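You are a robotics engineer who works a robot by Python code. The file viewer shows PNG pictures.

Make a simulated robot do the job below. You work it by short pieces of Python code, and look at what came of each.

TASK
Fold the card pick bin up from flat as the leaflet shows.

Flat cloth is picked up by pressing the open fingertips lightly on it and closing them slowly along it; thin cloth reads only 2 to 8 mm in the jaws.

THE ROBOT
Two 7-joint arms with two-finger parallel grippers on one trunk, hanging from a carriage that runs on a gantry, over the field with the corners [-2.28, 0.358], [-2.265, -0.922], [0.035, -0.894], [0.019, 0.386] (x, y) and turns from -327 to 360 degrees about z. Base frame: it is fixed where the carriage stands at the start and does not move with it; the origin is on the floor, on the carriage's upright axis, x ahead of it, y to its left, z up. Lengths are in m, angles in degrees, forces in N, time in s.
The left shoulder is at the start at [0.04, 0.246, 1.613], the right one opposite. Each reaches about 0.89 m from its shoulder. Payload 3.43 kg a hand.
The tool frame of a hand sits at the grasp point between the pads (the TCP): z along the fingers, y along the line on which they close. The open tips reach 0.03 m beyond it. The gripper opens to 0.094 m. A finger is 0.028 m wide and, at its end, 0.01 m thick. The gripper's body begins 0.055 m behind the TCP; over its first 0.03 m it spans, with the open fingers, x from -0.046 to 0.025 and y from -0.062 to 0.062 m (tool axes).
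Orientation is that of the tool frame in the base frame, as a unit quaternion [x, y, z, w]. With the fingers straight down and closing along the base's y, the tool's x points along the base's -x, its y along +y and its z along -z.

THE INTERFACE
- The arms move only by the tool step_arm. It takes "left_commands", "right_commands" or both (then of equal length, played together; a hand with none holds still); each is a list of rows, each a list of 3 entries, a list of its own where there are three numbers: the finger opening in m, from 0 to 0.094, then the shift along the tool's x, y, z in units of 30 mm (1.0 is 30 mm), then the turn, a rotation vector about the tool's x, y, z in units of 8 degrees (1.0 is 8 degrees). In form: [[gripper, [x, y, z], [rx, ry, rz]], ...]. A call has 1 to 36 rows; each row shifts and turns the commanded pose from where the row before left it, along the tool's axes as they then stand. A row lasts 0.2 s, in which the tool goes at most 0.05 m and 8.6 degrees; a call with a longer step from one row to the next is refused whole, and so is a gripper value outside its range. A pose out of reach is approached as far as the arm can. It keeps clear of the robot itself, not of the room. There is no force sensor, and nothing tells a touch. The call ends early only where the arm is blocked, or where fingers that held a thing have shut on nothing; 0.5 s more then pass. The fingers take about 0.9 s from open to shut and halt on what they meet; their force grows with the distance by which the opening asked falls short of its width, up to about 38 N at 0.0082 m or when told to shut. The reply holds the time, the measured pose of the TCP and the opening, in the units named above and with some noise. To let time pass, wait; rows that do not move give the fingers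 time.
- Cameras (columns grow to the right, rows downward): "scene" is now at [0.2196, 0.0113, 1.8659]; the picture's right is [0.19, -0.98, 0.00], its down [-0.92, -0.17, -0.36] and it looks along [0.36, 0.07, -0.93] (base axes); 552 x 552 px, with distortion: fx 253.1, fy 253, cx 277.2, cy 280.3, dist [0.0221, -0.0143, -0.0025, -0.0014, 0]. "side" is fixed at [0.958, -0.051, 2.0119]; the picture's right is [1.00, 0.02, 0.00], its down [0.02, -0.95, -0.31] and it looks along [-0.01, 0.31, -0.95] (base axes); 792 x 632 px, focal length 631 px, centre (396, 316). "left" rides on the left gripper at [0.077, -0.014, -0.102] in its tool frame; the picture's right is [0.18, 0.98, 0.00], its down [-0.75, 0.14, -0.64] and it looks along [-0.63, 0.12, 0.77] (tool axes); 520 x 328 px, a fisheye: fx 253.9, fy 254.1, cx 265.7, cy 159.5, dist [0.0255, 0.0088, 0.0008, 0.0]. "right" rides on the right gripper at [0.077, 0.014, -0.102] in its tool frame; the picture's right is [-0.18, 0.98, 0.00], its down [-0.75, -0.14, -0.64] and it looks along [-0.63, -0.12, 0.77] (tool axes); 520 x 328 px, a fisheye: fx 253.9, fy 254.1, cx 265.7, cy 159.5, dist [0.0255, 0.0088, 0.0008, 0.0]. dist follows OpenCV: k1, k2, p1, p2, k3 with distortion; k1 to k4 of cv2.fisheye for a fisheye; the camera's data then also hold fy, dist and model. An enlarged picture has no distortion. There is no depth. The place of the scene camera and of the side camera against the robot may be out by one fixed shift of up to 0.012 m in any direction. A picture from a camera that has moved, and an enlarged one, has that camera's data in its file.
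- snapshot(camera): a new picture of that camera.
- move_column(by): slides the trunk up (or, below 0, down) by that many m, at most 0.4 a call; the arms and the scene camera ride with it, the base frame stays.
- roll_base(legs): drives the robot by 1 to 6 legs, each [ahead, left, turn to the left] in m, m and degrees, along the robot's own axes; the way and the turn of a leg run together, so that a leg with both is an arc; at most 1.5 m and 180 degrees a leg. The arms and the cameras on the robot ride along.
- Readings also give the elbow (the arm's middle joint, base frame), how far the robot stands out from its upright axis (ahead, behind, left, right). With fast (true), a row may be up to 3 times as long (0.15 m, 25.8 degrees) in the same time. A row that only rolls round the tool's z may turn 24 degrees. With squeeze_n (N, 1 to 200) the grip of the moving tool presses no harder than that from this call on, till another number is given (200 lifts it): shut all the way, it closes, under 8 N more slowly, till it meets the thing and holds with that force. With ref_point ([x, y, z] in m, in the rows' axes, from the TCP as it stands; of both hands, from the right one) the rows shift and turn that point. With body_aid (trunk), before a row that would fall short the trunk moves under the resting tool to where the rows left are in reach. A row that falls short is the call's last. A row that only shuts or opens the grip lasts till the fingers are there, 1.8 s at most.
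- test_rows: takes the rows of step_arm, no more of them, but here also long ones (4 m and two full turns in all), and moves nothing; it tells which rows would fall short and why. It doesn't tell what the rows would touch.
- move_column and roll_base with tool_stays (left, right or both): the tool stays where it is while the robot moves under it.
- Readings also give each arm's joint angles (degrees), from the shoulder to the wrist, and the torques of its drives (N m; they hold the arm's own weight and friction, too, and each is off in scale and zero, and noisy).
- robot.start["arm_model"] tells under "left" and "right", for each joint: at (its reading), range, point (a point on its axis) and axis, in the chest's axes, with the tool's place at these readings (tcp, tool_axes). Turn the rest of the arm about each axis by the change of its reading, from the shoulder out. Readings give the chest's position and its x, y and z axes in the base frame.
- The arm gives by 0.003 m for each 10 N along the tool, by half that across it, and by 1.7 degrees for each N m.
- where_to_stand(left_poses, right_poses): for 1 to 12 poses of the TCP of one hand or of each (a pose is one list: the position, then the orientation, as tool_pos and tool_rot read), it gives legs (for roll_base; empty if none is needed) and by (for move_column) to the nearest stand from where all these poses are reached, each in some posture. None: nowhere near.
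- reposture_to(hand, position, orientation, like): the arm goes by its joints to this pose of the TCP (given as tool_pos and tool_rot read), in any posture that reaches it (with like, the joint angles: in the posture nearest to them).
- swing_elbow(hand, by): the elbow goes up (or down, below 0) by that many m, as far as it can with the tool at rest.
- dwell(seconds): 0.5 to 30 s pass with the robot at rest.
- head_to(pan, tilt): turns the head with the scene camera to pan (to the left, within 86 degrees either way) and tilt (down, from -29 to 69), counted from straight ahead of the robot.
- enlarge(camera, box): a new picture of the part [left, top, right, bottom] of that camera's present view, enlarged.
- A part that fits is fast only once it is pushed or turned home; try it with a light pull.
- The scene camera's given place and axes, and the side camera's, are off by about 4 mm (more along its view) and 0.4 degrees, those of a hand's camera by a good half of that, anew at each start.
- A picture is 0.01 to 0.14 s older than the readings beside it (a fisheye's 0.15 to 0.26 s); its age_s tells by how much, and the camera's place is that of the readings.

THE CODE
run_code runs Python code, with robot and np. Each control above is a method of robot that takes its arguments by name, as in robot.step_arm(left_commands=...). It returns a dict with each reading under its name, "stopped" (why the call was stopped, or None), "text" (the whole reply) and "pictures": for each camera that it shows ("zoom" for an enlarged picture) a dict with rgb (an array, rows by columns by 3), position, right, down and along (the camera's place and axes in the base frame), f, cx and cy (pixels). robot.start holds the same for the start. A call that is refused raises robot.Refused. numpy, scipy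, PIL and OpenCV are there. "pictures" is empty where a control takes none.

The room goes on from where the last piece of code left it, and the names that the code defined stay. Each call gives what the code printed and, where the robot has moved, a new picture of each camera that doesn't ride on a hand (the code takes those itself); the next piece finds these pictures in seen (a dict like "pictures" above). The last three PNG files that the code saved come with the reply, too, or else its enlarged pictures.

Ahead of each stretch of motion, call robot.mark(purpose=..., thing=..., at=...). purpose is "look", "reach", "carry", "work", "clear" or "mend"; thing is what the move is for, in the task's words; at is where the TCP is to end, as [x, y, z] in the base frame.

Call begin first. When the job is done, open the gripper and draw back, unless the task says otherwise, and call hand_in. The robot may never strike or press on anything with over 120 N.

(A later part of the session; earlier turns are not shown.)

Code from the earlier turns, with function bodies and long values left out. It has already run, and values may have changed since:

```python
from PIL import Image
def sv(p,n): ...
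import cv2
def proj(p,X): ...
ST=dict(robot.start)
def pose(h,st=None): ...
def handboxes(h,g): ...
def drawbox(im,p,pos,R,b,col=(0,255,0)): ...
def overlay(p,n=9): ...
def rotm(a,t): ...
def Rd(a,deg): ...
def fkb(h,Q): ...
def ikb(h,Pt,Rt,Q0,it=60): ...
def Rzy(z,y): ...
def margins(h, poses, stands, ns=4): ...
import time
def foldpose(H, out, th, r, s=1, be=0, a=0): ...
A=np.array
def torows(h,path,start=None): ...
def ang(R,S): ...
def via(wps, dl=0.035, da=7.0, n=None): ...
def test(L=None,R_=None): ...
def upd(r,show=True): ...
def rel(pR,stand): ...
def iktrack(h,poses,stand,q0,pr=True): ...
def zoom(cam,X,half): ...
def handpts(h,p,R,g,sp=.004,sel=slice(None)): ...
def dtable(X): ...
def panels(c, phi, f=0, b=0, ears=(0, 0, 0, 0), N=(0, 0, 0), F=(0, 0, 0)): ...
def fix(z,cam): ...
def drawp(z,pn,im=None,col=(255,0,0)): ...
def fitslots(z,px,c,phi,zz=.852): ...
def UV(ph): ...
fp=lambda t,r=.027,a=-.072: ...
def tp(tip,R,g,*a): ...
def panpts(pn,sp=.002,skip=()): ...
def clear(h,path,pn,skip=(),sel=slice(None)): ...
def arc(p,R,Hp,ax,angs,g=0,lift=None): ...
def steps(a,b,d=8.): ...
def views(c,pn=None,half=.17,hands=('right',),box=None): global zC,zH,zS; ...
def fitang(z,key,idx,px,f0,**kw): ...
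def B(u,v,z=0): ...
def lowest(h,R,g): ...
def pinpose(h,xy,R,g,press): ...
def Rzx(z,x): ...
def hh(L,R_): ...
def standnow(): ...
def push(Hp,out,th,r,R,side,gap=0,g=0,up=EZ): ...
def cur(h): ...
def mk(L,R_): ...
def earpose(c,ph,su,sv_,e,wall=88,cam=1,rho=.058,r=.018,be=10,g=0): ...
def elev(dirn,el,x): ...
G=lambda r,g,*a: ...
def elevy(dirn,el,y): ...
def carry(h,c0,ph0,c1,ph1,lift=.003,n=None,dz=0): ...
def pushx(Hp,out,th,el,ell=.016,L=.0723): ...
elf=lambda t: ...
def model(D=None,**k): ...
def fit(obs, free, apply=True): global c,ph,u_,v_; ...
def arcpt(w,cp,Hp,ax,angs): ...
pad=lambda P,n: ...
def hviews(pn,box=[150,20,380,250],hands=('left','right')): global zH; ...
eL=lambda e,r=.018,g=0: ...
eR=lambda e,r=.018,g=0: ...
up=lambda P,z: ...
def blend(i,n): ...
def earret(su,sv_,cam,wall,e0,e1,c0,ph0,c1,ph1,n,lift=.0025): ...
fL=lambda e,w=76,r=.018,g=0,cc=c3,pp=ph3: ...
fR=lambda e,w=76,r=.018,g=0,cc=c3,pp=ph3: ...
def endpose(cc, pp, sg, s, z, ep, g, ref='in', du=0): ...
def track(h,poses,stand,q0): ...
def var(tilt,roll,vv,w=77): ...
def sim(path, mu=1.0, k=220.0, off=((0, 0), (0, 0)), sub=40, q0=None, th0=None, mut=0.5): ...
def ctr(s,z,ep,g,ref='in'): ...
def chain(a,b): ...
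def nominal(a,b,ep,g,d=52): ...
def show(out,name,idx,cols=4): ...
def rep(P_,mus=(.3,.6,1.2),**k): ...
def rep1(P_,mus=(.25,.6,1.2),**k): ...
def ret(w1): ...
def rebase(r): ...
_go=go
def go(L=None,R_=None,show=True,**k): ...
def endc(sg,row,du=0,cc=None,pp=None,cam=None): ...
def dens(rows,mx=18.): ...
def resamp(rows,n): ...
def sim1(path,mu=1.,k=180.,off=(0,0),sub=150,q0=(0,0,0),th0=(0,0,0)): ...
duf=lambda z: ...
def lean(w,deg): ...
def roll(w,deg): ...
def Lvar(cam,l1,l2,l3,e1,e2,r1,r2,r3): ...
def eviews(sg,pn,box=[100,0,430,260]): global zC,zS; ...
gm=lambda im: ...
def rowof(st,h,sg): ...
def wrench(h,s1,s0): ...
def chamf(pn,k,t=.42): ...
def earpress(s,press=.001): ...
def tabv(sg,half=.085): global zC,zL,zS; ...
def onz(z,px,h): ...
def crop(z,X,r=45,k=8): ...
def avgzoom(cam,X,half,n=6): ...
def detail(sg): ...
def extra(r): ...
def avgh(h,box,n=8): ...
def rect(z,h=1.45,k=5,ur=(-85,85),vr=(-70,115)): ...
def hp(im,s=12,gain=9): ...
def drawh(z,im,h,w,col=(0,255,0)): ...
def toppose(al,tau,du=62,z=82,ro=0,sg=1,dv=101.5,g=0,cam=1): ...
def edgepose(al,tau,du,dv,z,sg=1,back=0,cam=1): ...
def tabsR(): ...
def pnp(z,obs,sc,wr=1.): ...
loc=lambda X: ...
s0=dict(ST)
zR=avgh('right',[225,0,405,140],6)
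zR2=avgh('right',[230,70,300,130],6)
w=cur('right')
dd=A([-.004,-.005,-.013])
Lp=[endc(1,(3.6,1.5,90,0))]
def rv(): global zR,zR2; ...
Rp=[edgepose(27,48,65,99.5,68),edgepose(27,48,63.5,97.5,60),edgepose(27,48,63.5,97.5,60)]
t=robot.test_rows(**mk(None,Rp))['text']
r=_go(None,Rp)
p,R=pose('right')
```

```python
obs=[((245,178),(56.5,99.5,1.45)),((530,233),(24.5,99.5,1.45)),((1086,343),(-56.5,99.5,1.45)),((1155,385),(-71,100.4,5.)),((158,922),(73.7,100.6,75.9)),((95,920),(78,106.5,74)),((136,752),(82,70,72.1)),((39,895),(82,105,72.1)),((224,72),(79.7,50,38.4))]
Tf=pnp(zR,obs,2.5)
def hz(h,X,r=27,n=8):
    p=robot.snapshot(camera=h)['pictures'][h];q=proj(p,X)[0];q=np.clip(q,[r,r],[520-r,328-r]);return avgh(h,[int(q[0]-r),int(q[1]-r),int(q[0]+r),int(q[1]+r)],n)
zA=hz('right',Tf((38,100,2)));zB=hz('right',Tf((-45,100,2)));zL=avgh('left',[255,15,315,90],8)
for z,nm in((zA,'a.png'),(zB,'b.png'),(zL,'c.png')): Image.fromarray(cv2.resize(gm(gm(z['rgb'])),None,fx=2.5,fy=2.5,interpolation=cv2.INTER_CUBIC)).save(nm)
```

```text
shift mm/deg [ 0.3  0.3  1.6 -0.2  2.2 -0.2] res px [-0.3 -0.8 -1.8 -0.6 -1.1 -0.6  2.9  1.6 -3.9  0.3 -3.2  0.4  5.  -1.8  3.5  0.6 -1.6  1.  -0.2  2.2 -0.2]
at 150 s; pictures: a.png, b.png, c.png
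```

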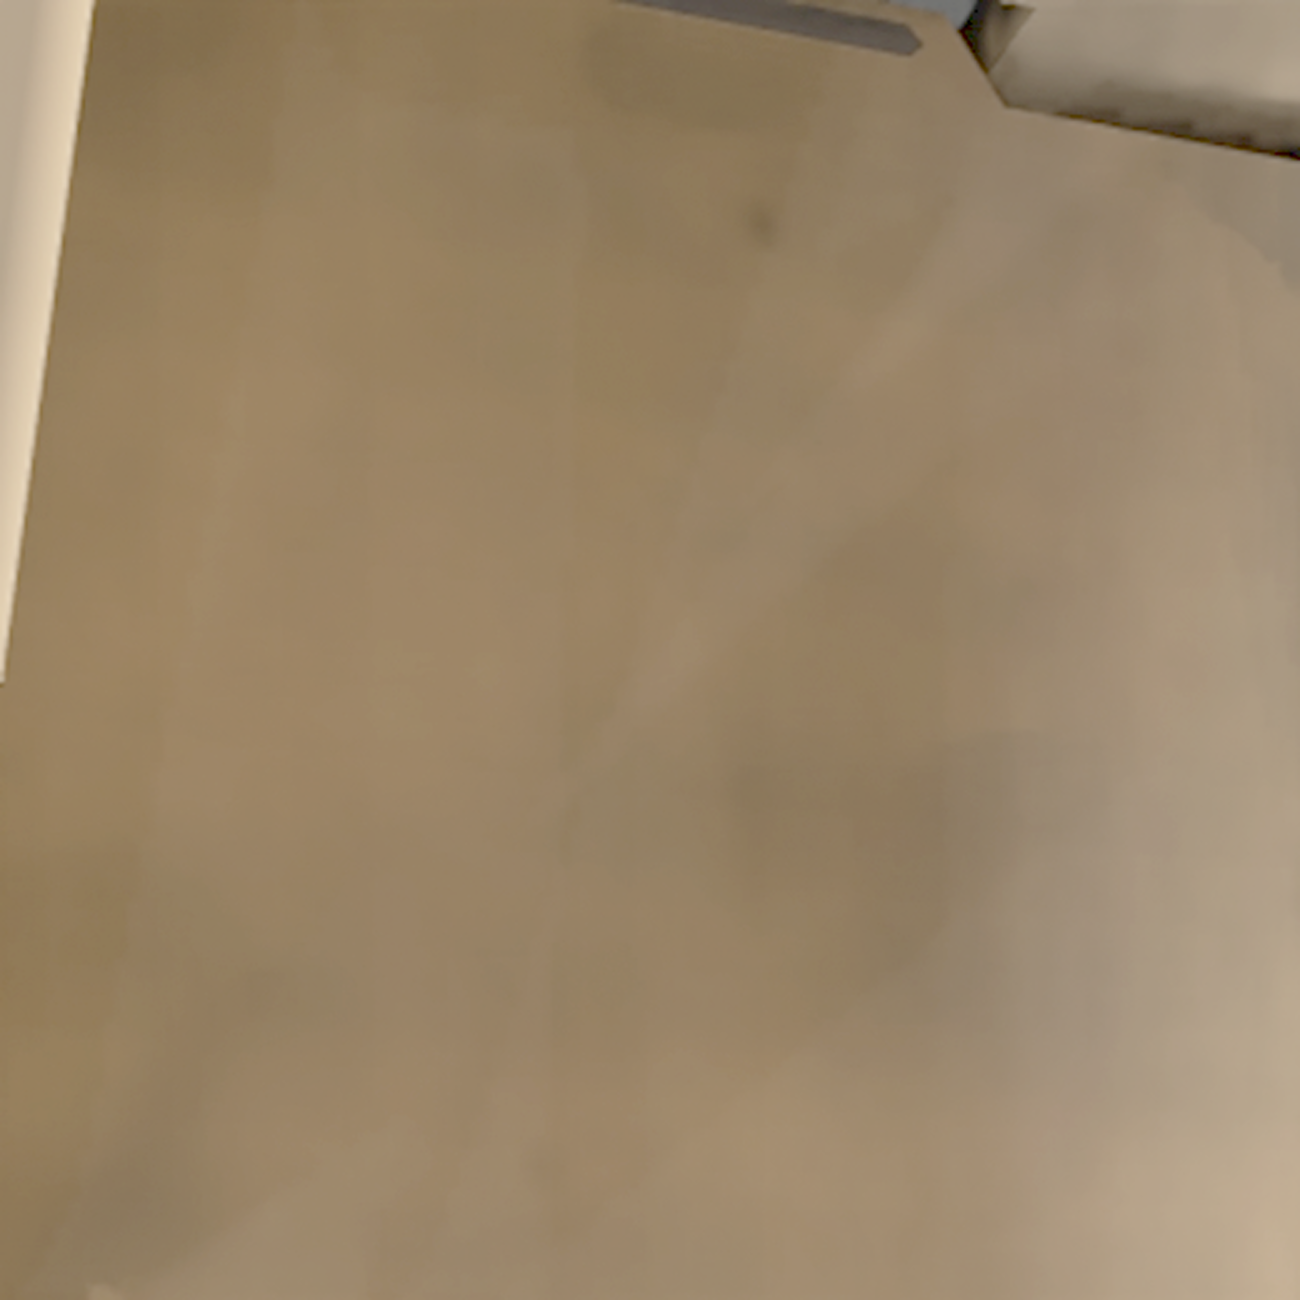

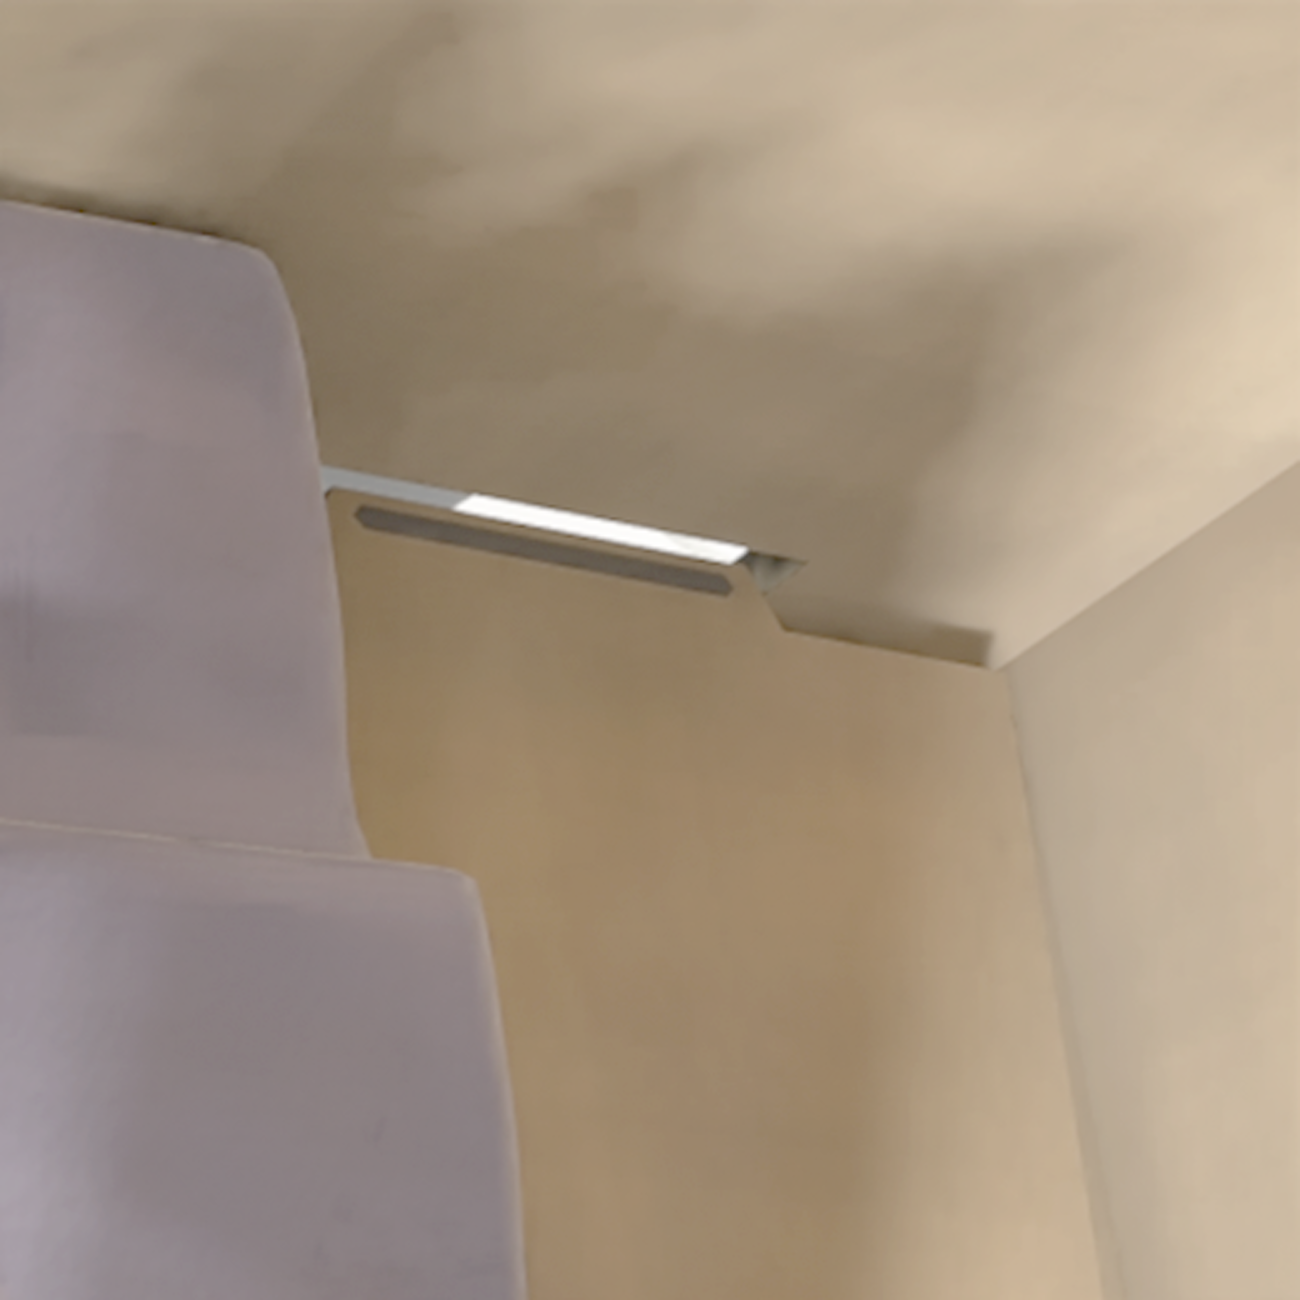

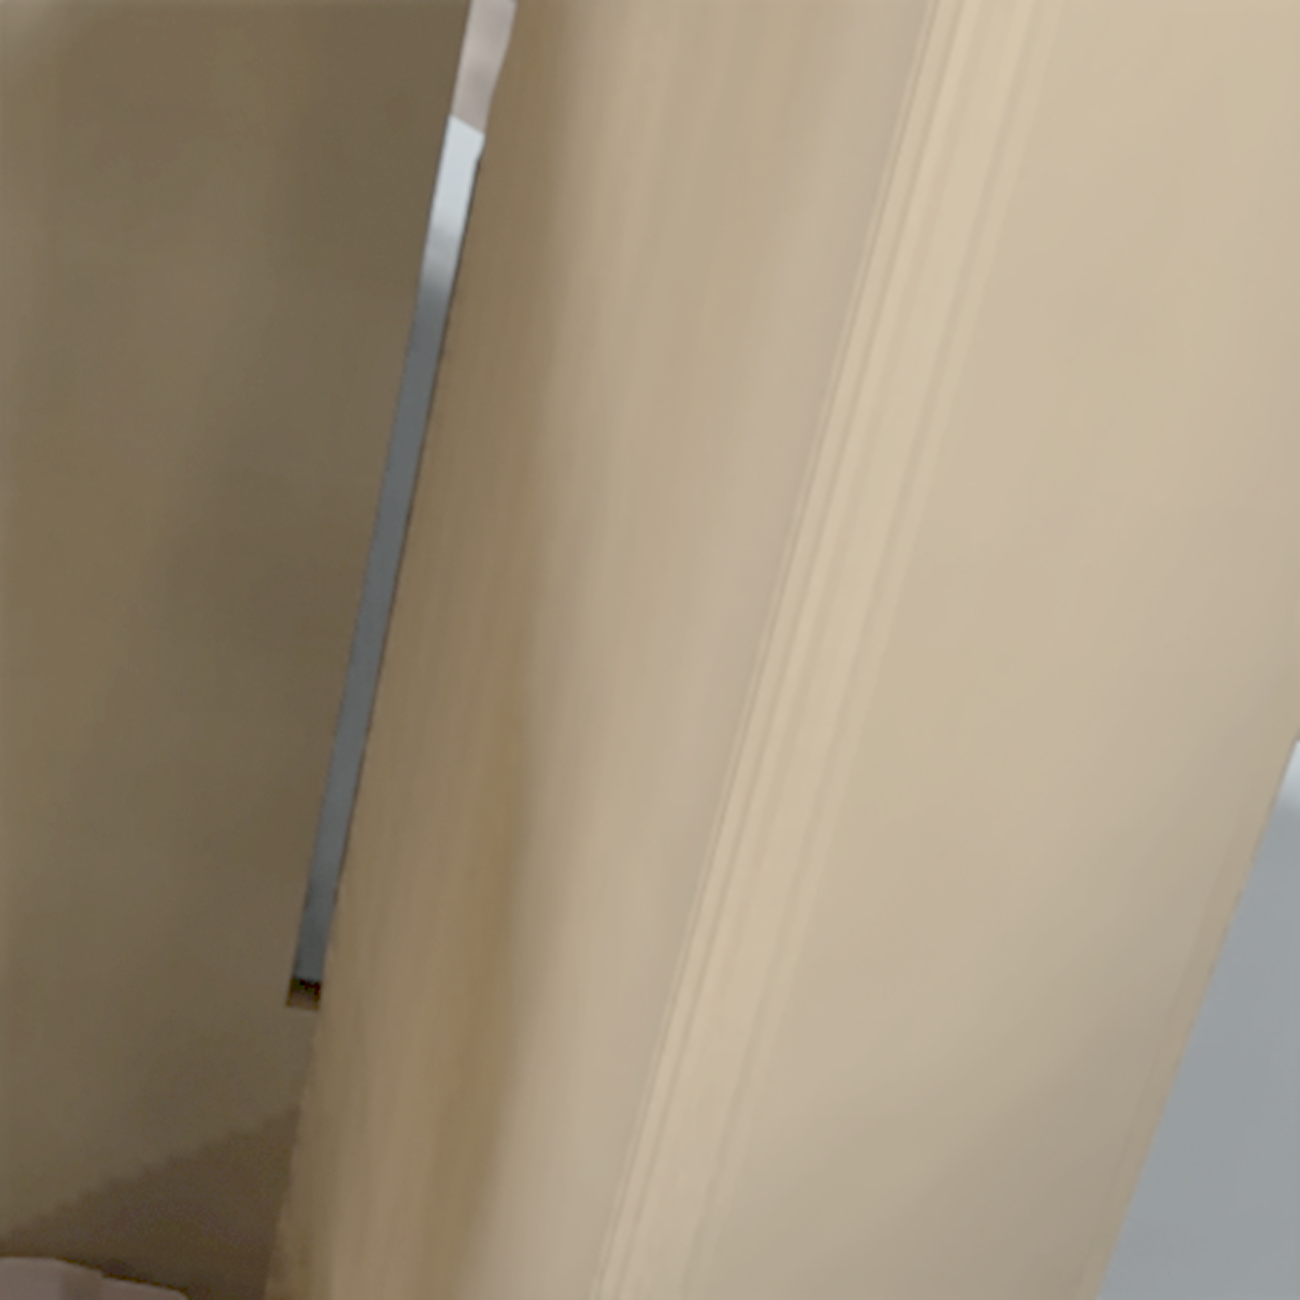

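```python
Lp=[cur('left')]*3
robot.mark(purpose='work',thing='top of the far inner wall: press its tabs into the slots',at=[float(x) for x in Lp[-1][0]])
r=_go(Lp,None,squeeze_n=7);extra(r)
wrench('right',ST,s0);wrench('left',ST,s0)
p,R=pose('right');print('edge',loc(p+R@[.0135,0,.030]))
def rv2():
    global zB,zL,prevT
    rv();zB=hz('right',Tf((-45,100,2)));zL=avgh('left',[255,15,315,90],8)
    im=np.hstack([cv2.resize(gm(gm(zB['rgb']))[130:390,110:370],(780,780),interpolation=cv2.INTER_CUBIC),cv2.resize(gm(gm(zL['rgb'])),(780,780),interpolation=cv2.INTER_CUBIC)])
    Image.fromarray(np.vstack([prevT[100:520],im[100:520]])).save('c.png');prevT=im
prevT=np.hstack([cv2.resize(gm(gm(zB['rgb']))[130:390,110:370],(780,780),interpolation=cv2.INTER_CUBIC),cv2.resize(gm(gm(zL['rgb'])),(780,780),interpolation=cv2.INTER_CUBIC)])
rv2()
```

```text
t 150.8 base [0.0156, 0.0993, 14.7] chest [0.0226, 0.099, 1.3684]
left [0.4657, 0.2815, 0.8866] g 0.0136 q [66.7, 14.4, -93.7, 73.4, -74.4, -18.5, 150.0] tq [15.05, -1.22, 11.25, 0.07, -0.13, -0.33, 0.15] el [0.2831, 0.4777, 1.2314]
right [0.5394, 0.2892, 0.9575] g 0.0001 q [74.4, -5.0, -115.9, 27.3, -49.5, 62.1, 18.7] tq [6.55, 4.39, -5.5, -4.21, -0.69, -6.12, -0.01] el [0.4187, 0.0135, 1.2632]
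 err left [ 1.5 -0.5  3.9] mm [0.1 0.4 0. ]
 err right [ 3.5  3.7 15.8] mm [1.5 1.1 0.4]
['time: 150.8']
push u,v,z 8.7 1.5 -40.4 [3.2173]
push u,v,z 1.6 -4.7 -38.9 [1.6465]
push u,v,z 2.8 1.6 1.9 [0.2334]
push u,v,z 3.0 1.3 1.6 [0.4247]
edge [ 67.4 101.2  76.6]
at 152 s; pictures: scene, side, a.png, b.png, c.png
```

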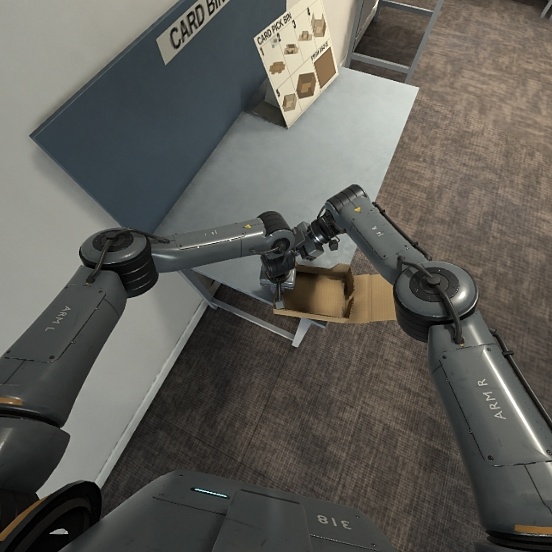

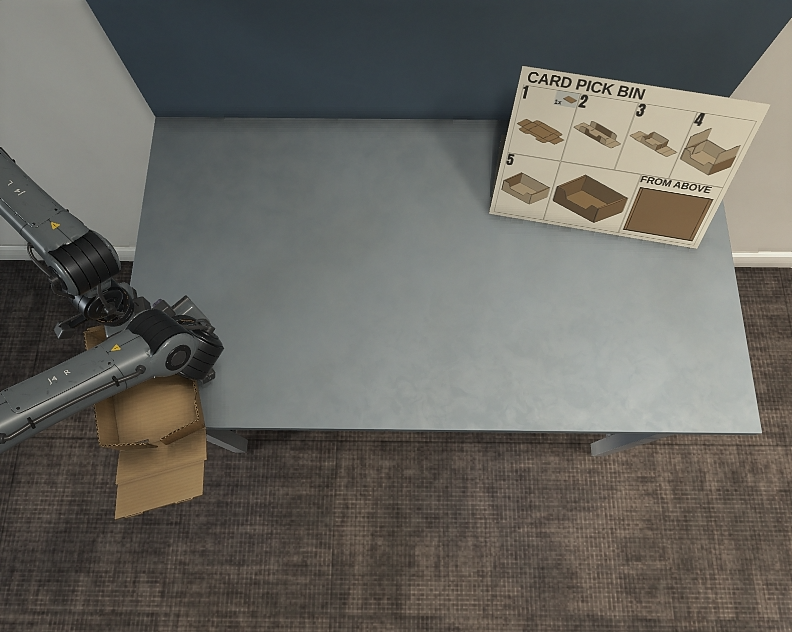

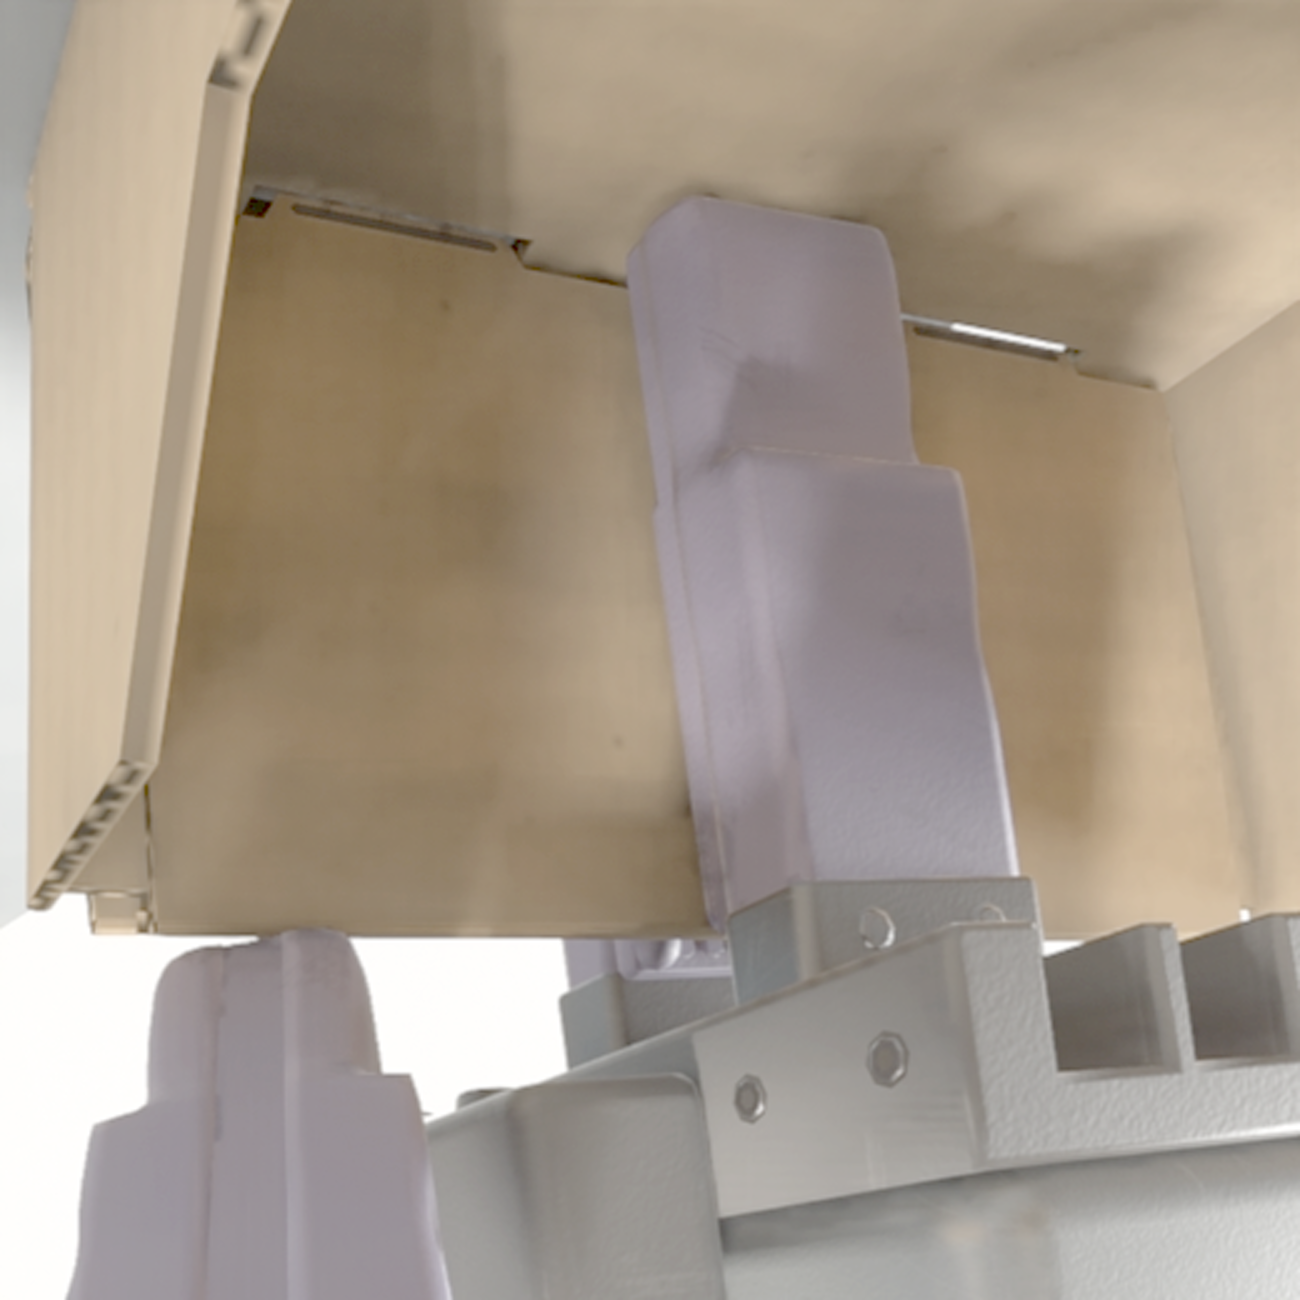

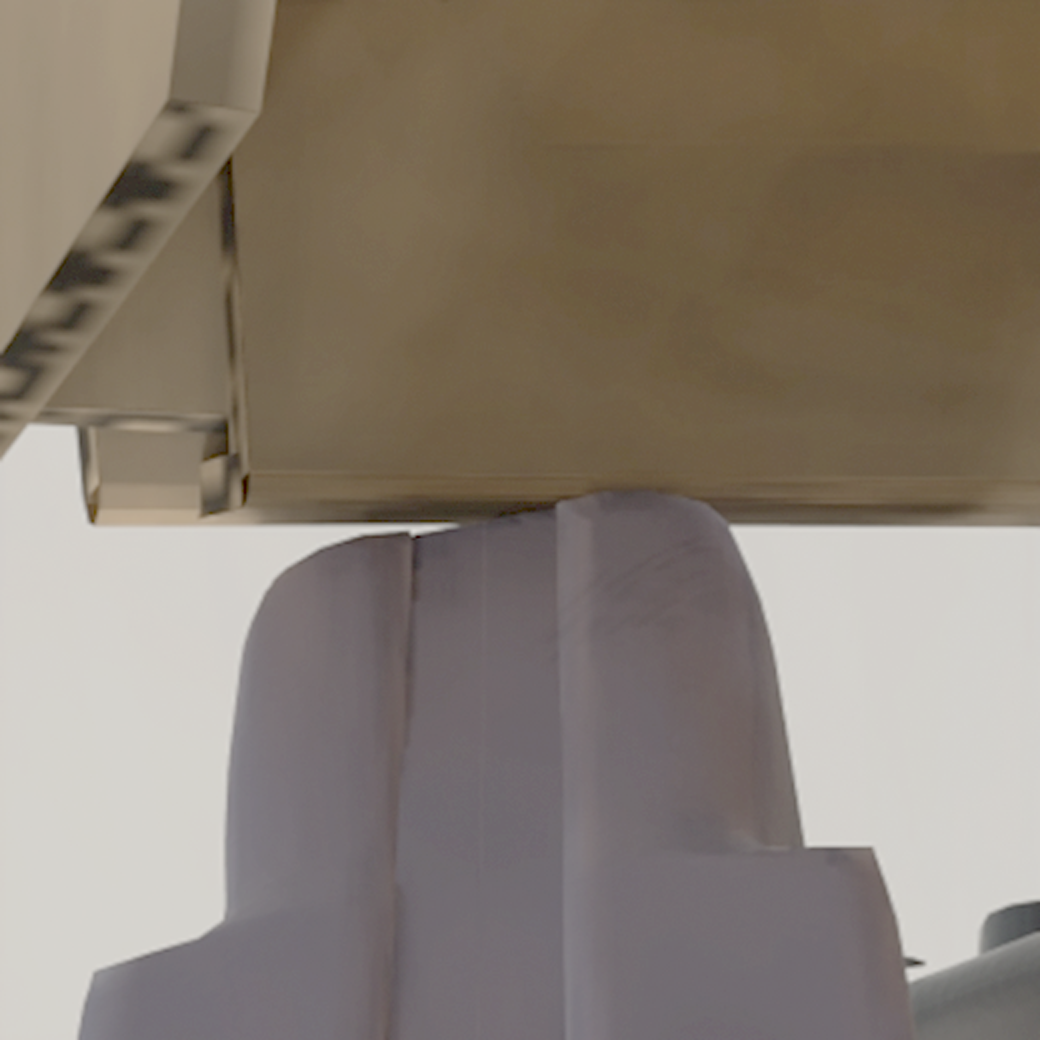

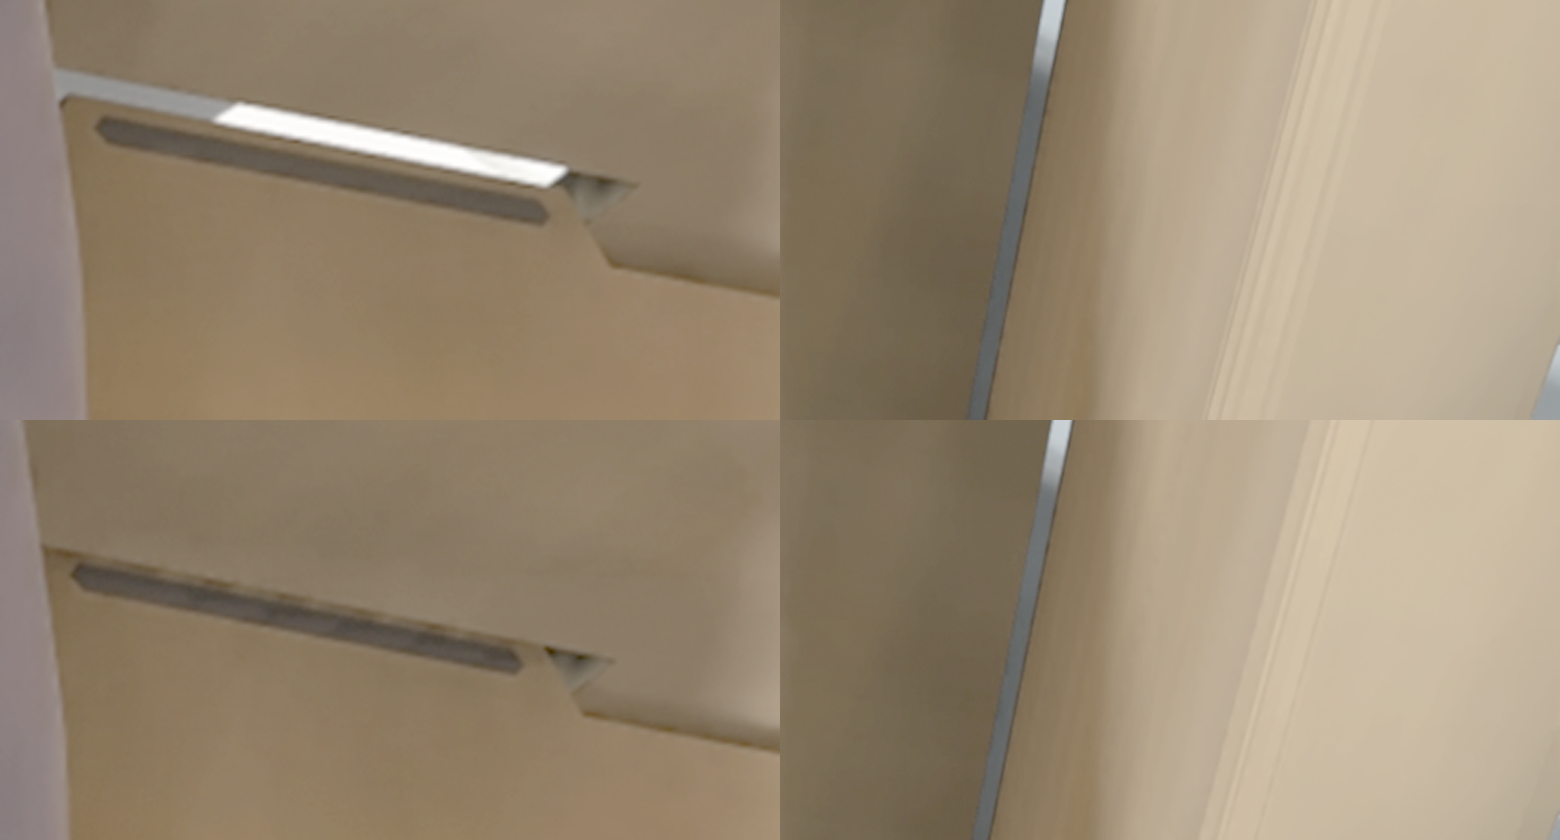

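```python
rv2()
```

```text
at 152 s; pictures: a.png, b.png, c.png
```

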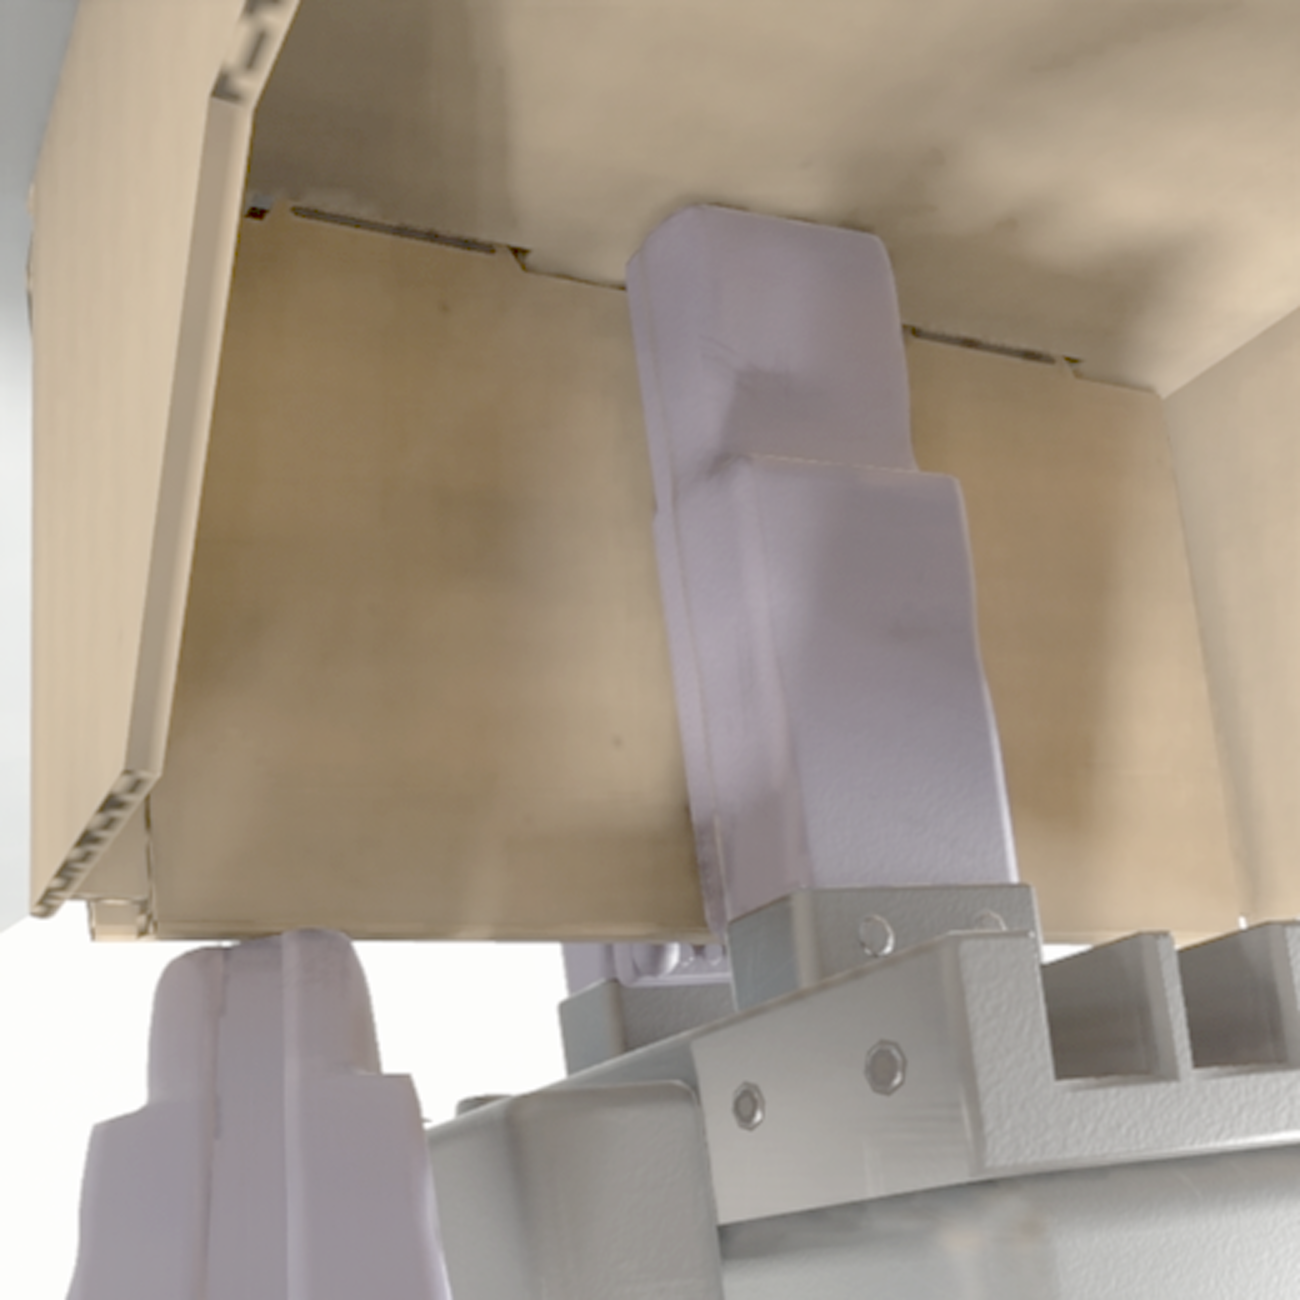

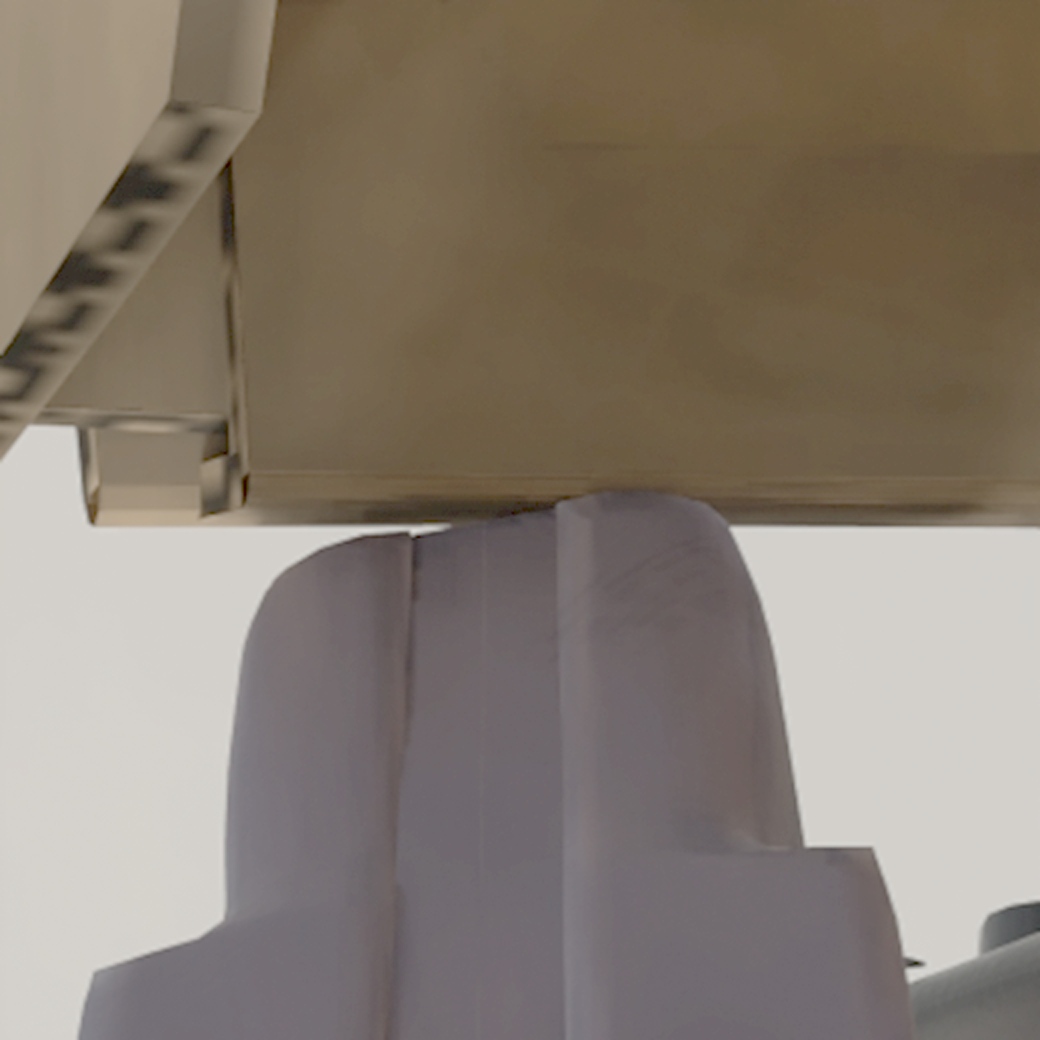

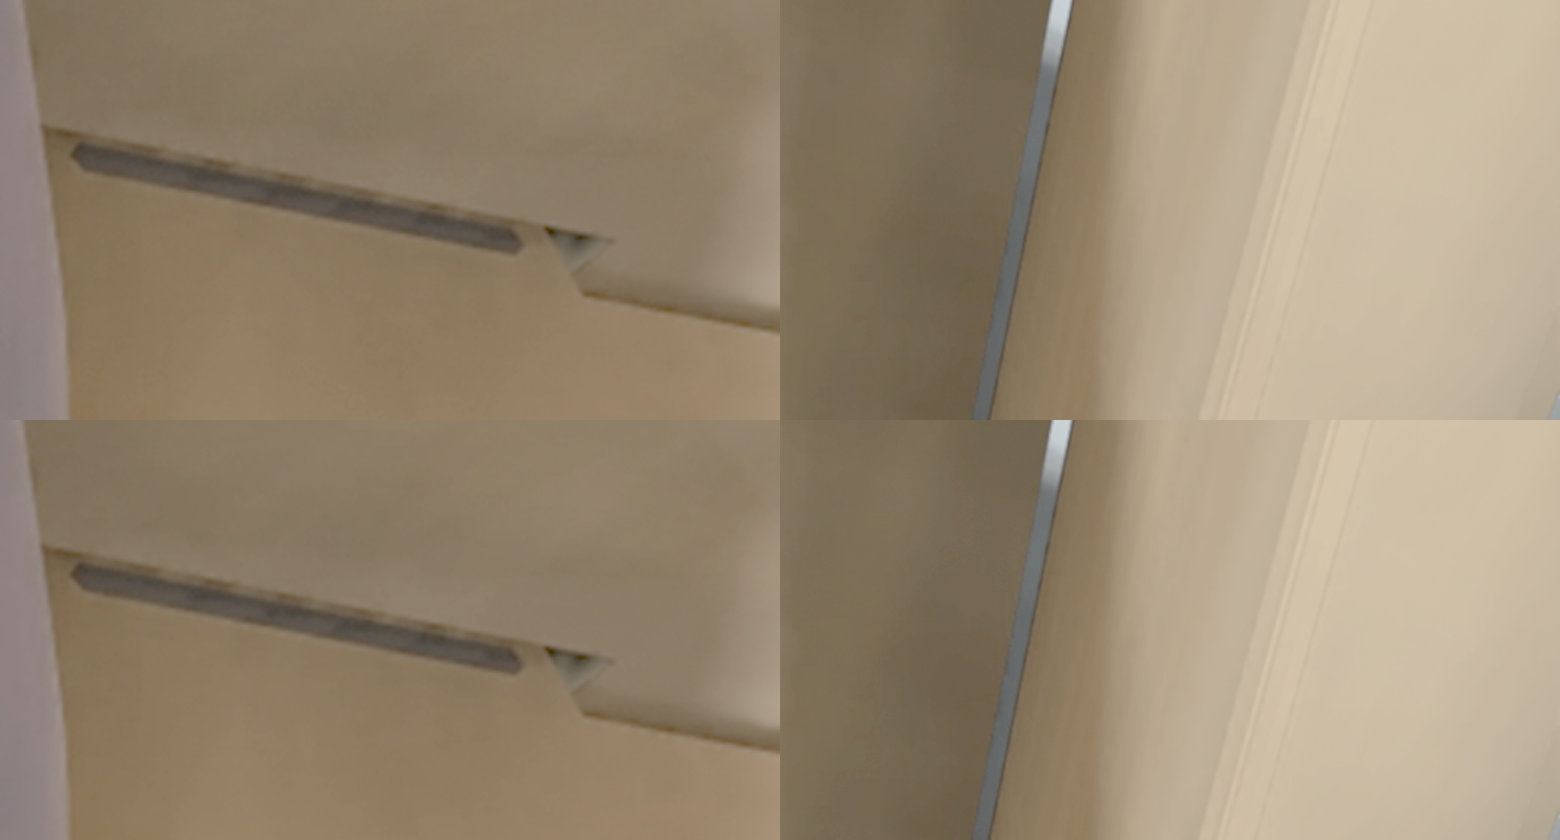

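```python
w=cur('left');Lp=[(w[0],w[1],.018)]*4
Rp=[edgepose(27,48,63,97,57.5)]*4
robot.mark(purpose='work',thing='top of the far inner wall: press its tabs into the slots',at=[float(x) for x in Rp[-1][0]])
t=robot.test_rows(**mk(Lp,Rp))['text'];assert 'every row' in t,t
r=_go(Lp,Rp);extra(r)
wrench('right',ST,s0);wrench('left',ST,s0)
p,R=pose('right');print('edge',loc(p+R@[.0135,0,.030]))
time.sleep(2.5)
rv2()
```

```text
t 153.1 base [0.0156, 0.0993, 14.7] chest [0.0211, 0.1003, 1.3672]
left [0.4644, 0.2819, 0.884] g 0.0177 q [66.2, 15.2, -93.7, 74.6, -73.6, -19.4, 150.2] tq [13.26, -1.6, 10.13, 2.23, -0.1, 0.11, 0.03] el [0.2791, 0.4824, 1.2287]
right [0.5408, 0.2883, 0.9547] g 0.0001 q [74.2, -4.8, -115.7, 27.5, -49.5, 61.5, 18.4] tq [7.33, 2.63, -4.25, -2.99, -0.71, -5.24, 0.08] el [0.4167, 0.0061, 1.2629]
 err left [ 0.2 -0.1  1.3] mm [-0.1 -0.4 -0.1]
 err right [ 5.2  3.5 15.5] mm [1.5 0.7 0.2]
['time: 153.1']
push u,v,z 6.2 2.8 -37.3 [2.0936]
push u,v,z -0.4 -2.7 -35.8 [1.4081]
push u,v,z 0.3 0.2 0.1 [0.3254]
push u,v,z 0.3 0.2 -0.1 [0.3227]
edge [68.7 99.9 73.8]
at 153 s; pictures: scene, side, a.png, b.png, c.png
```

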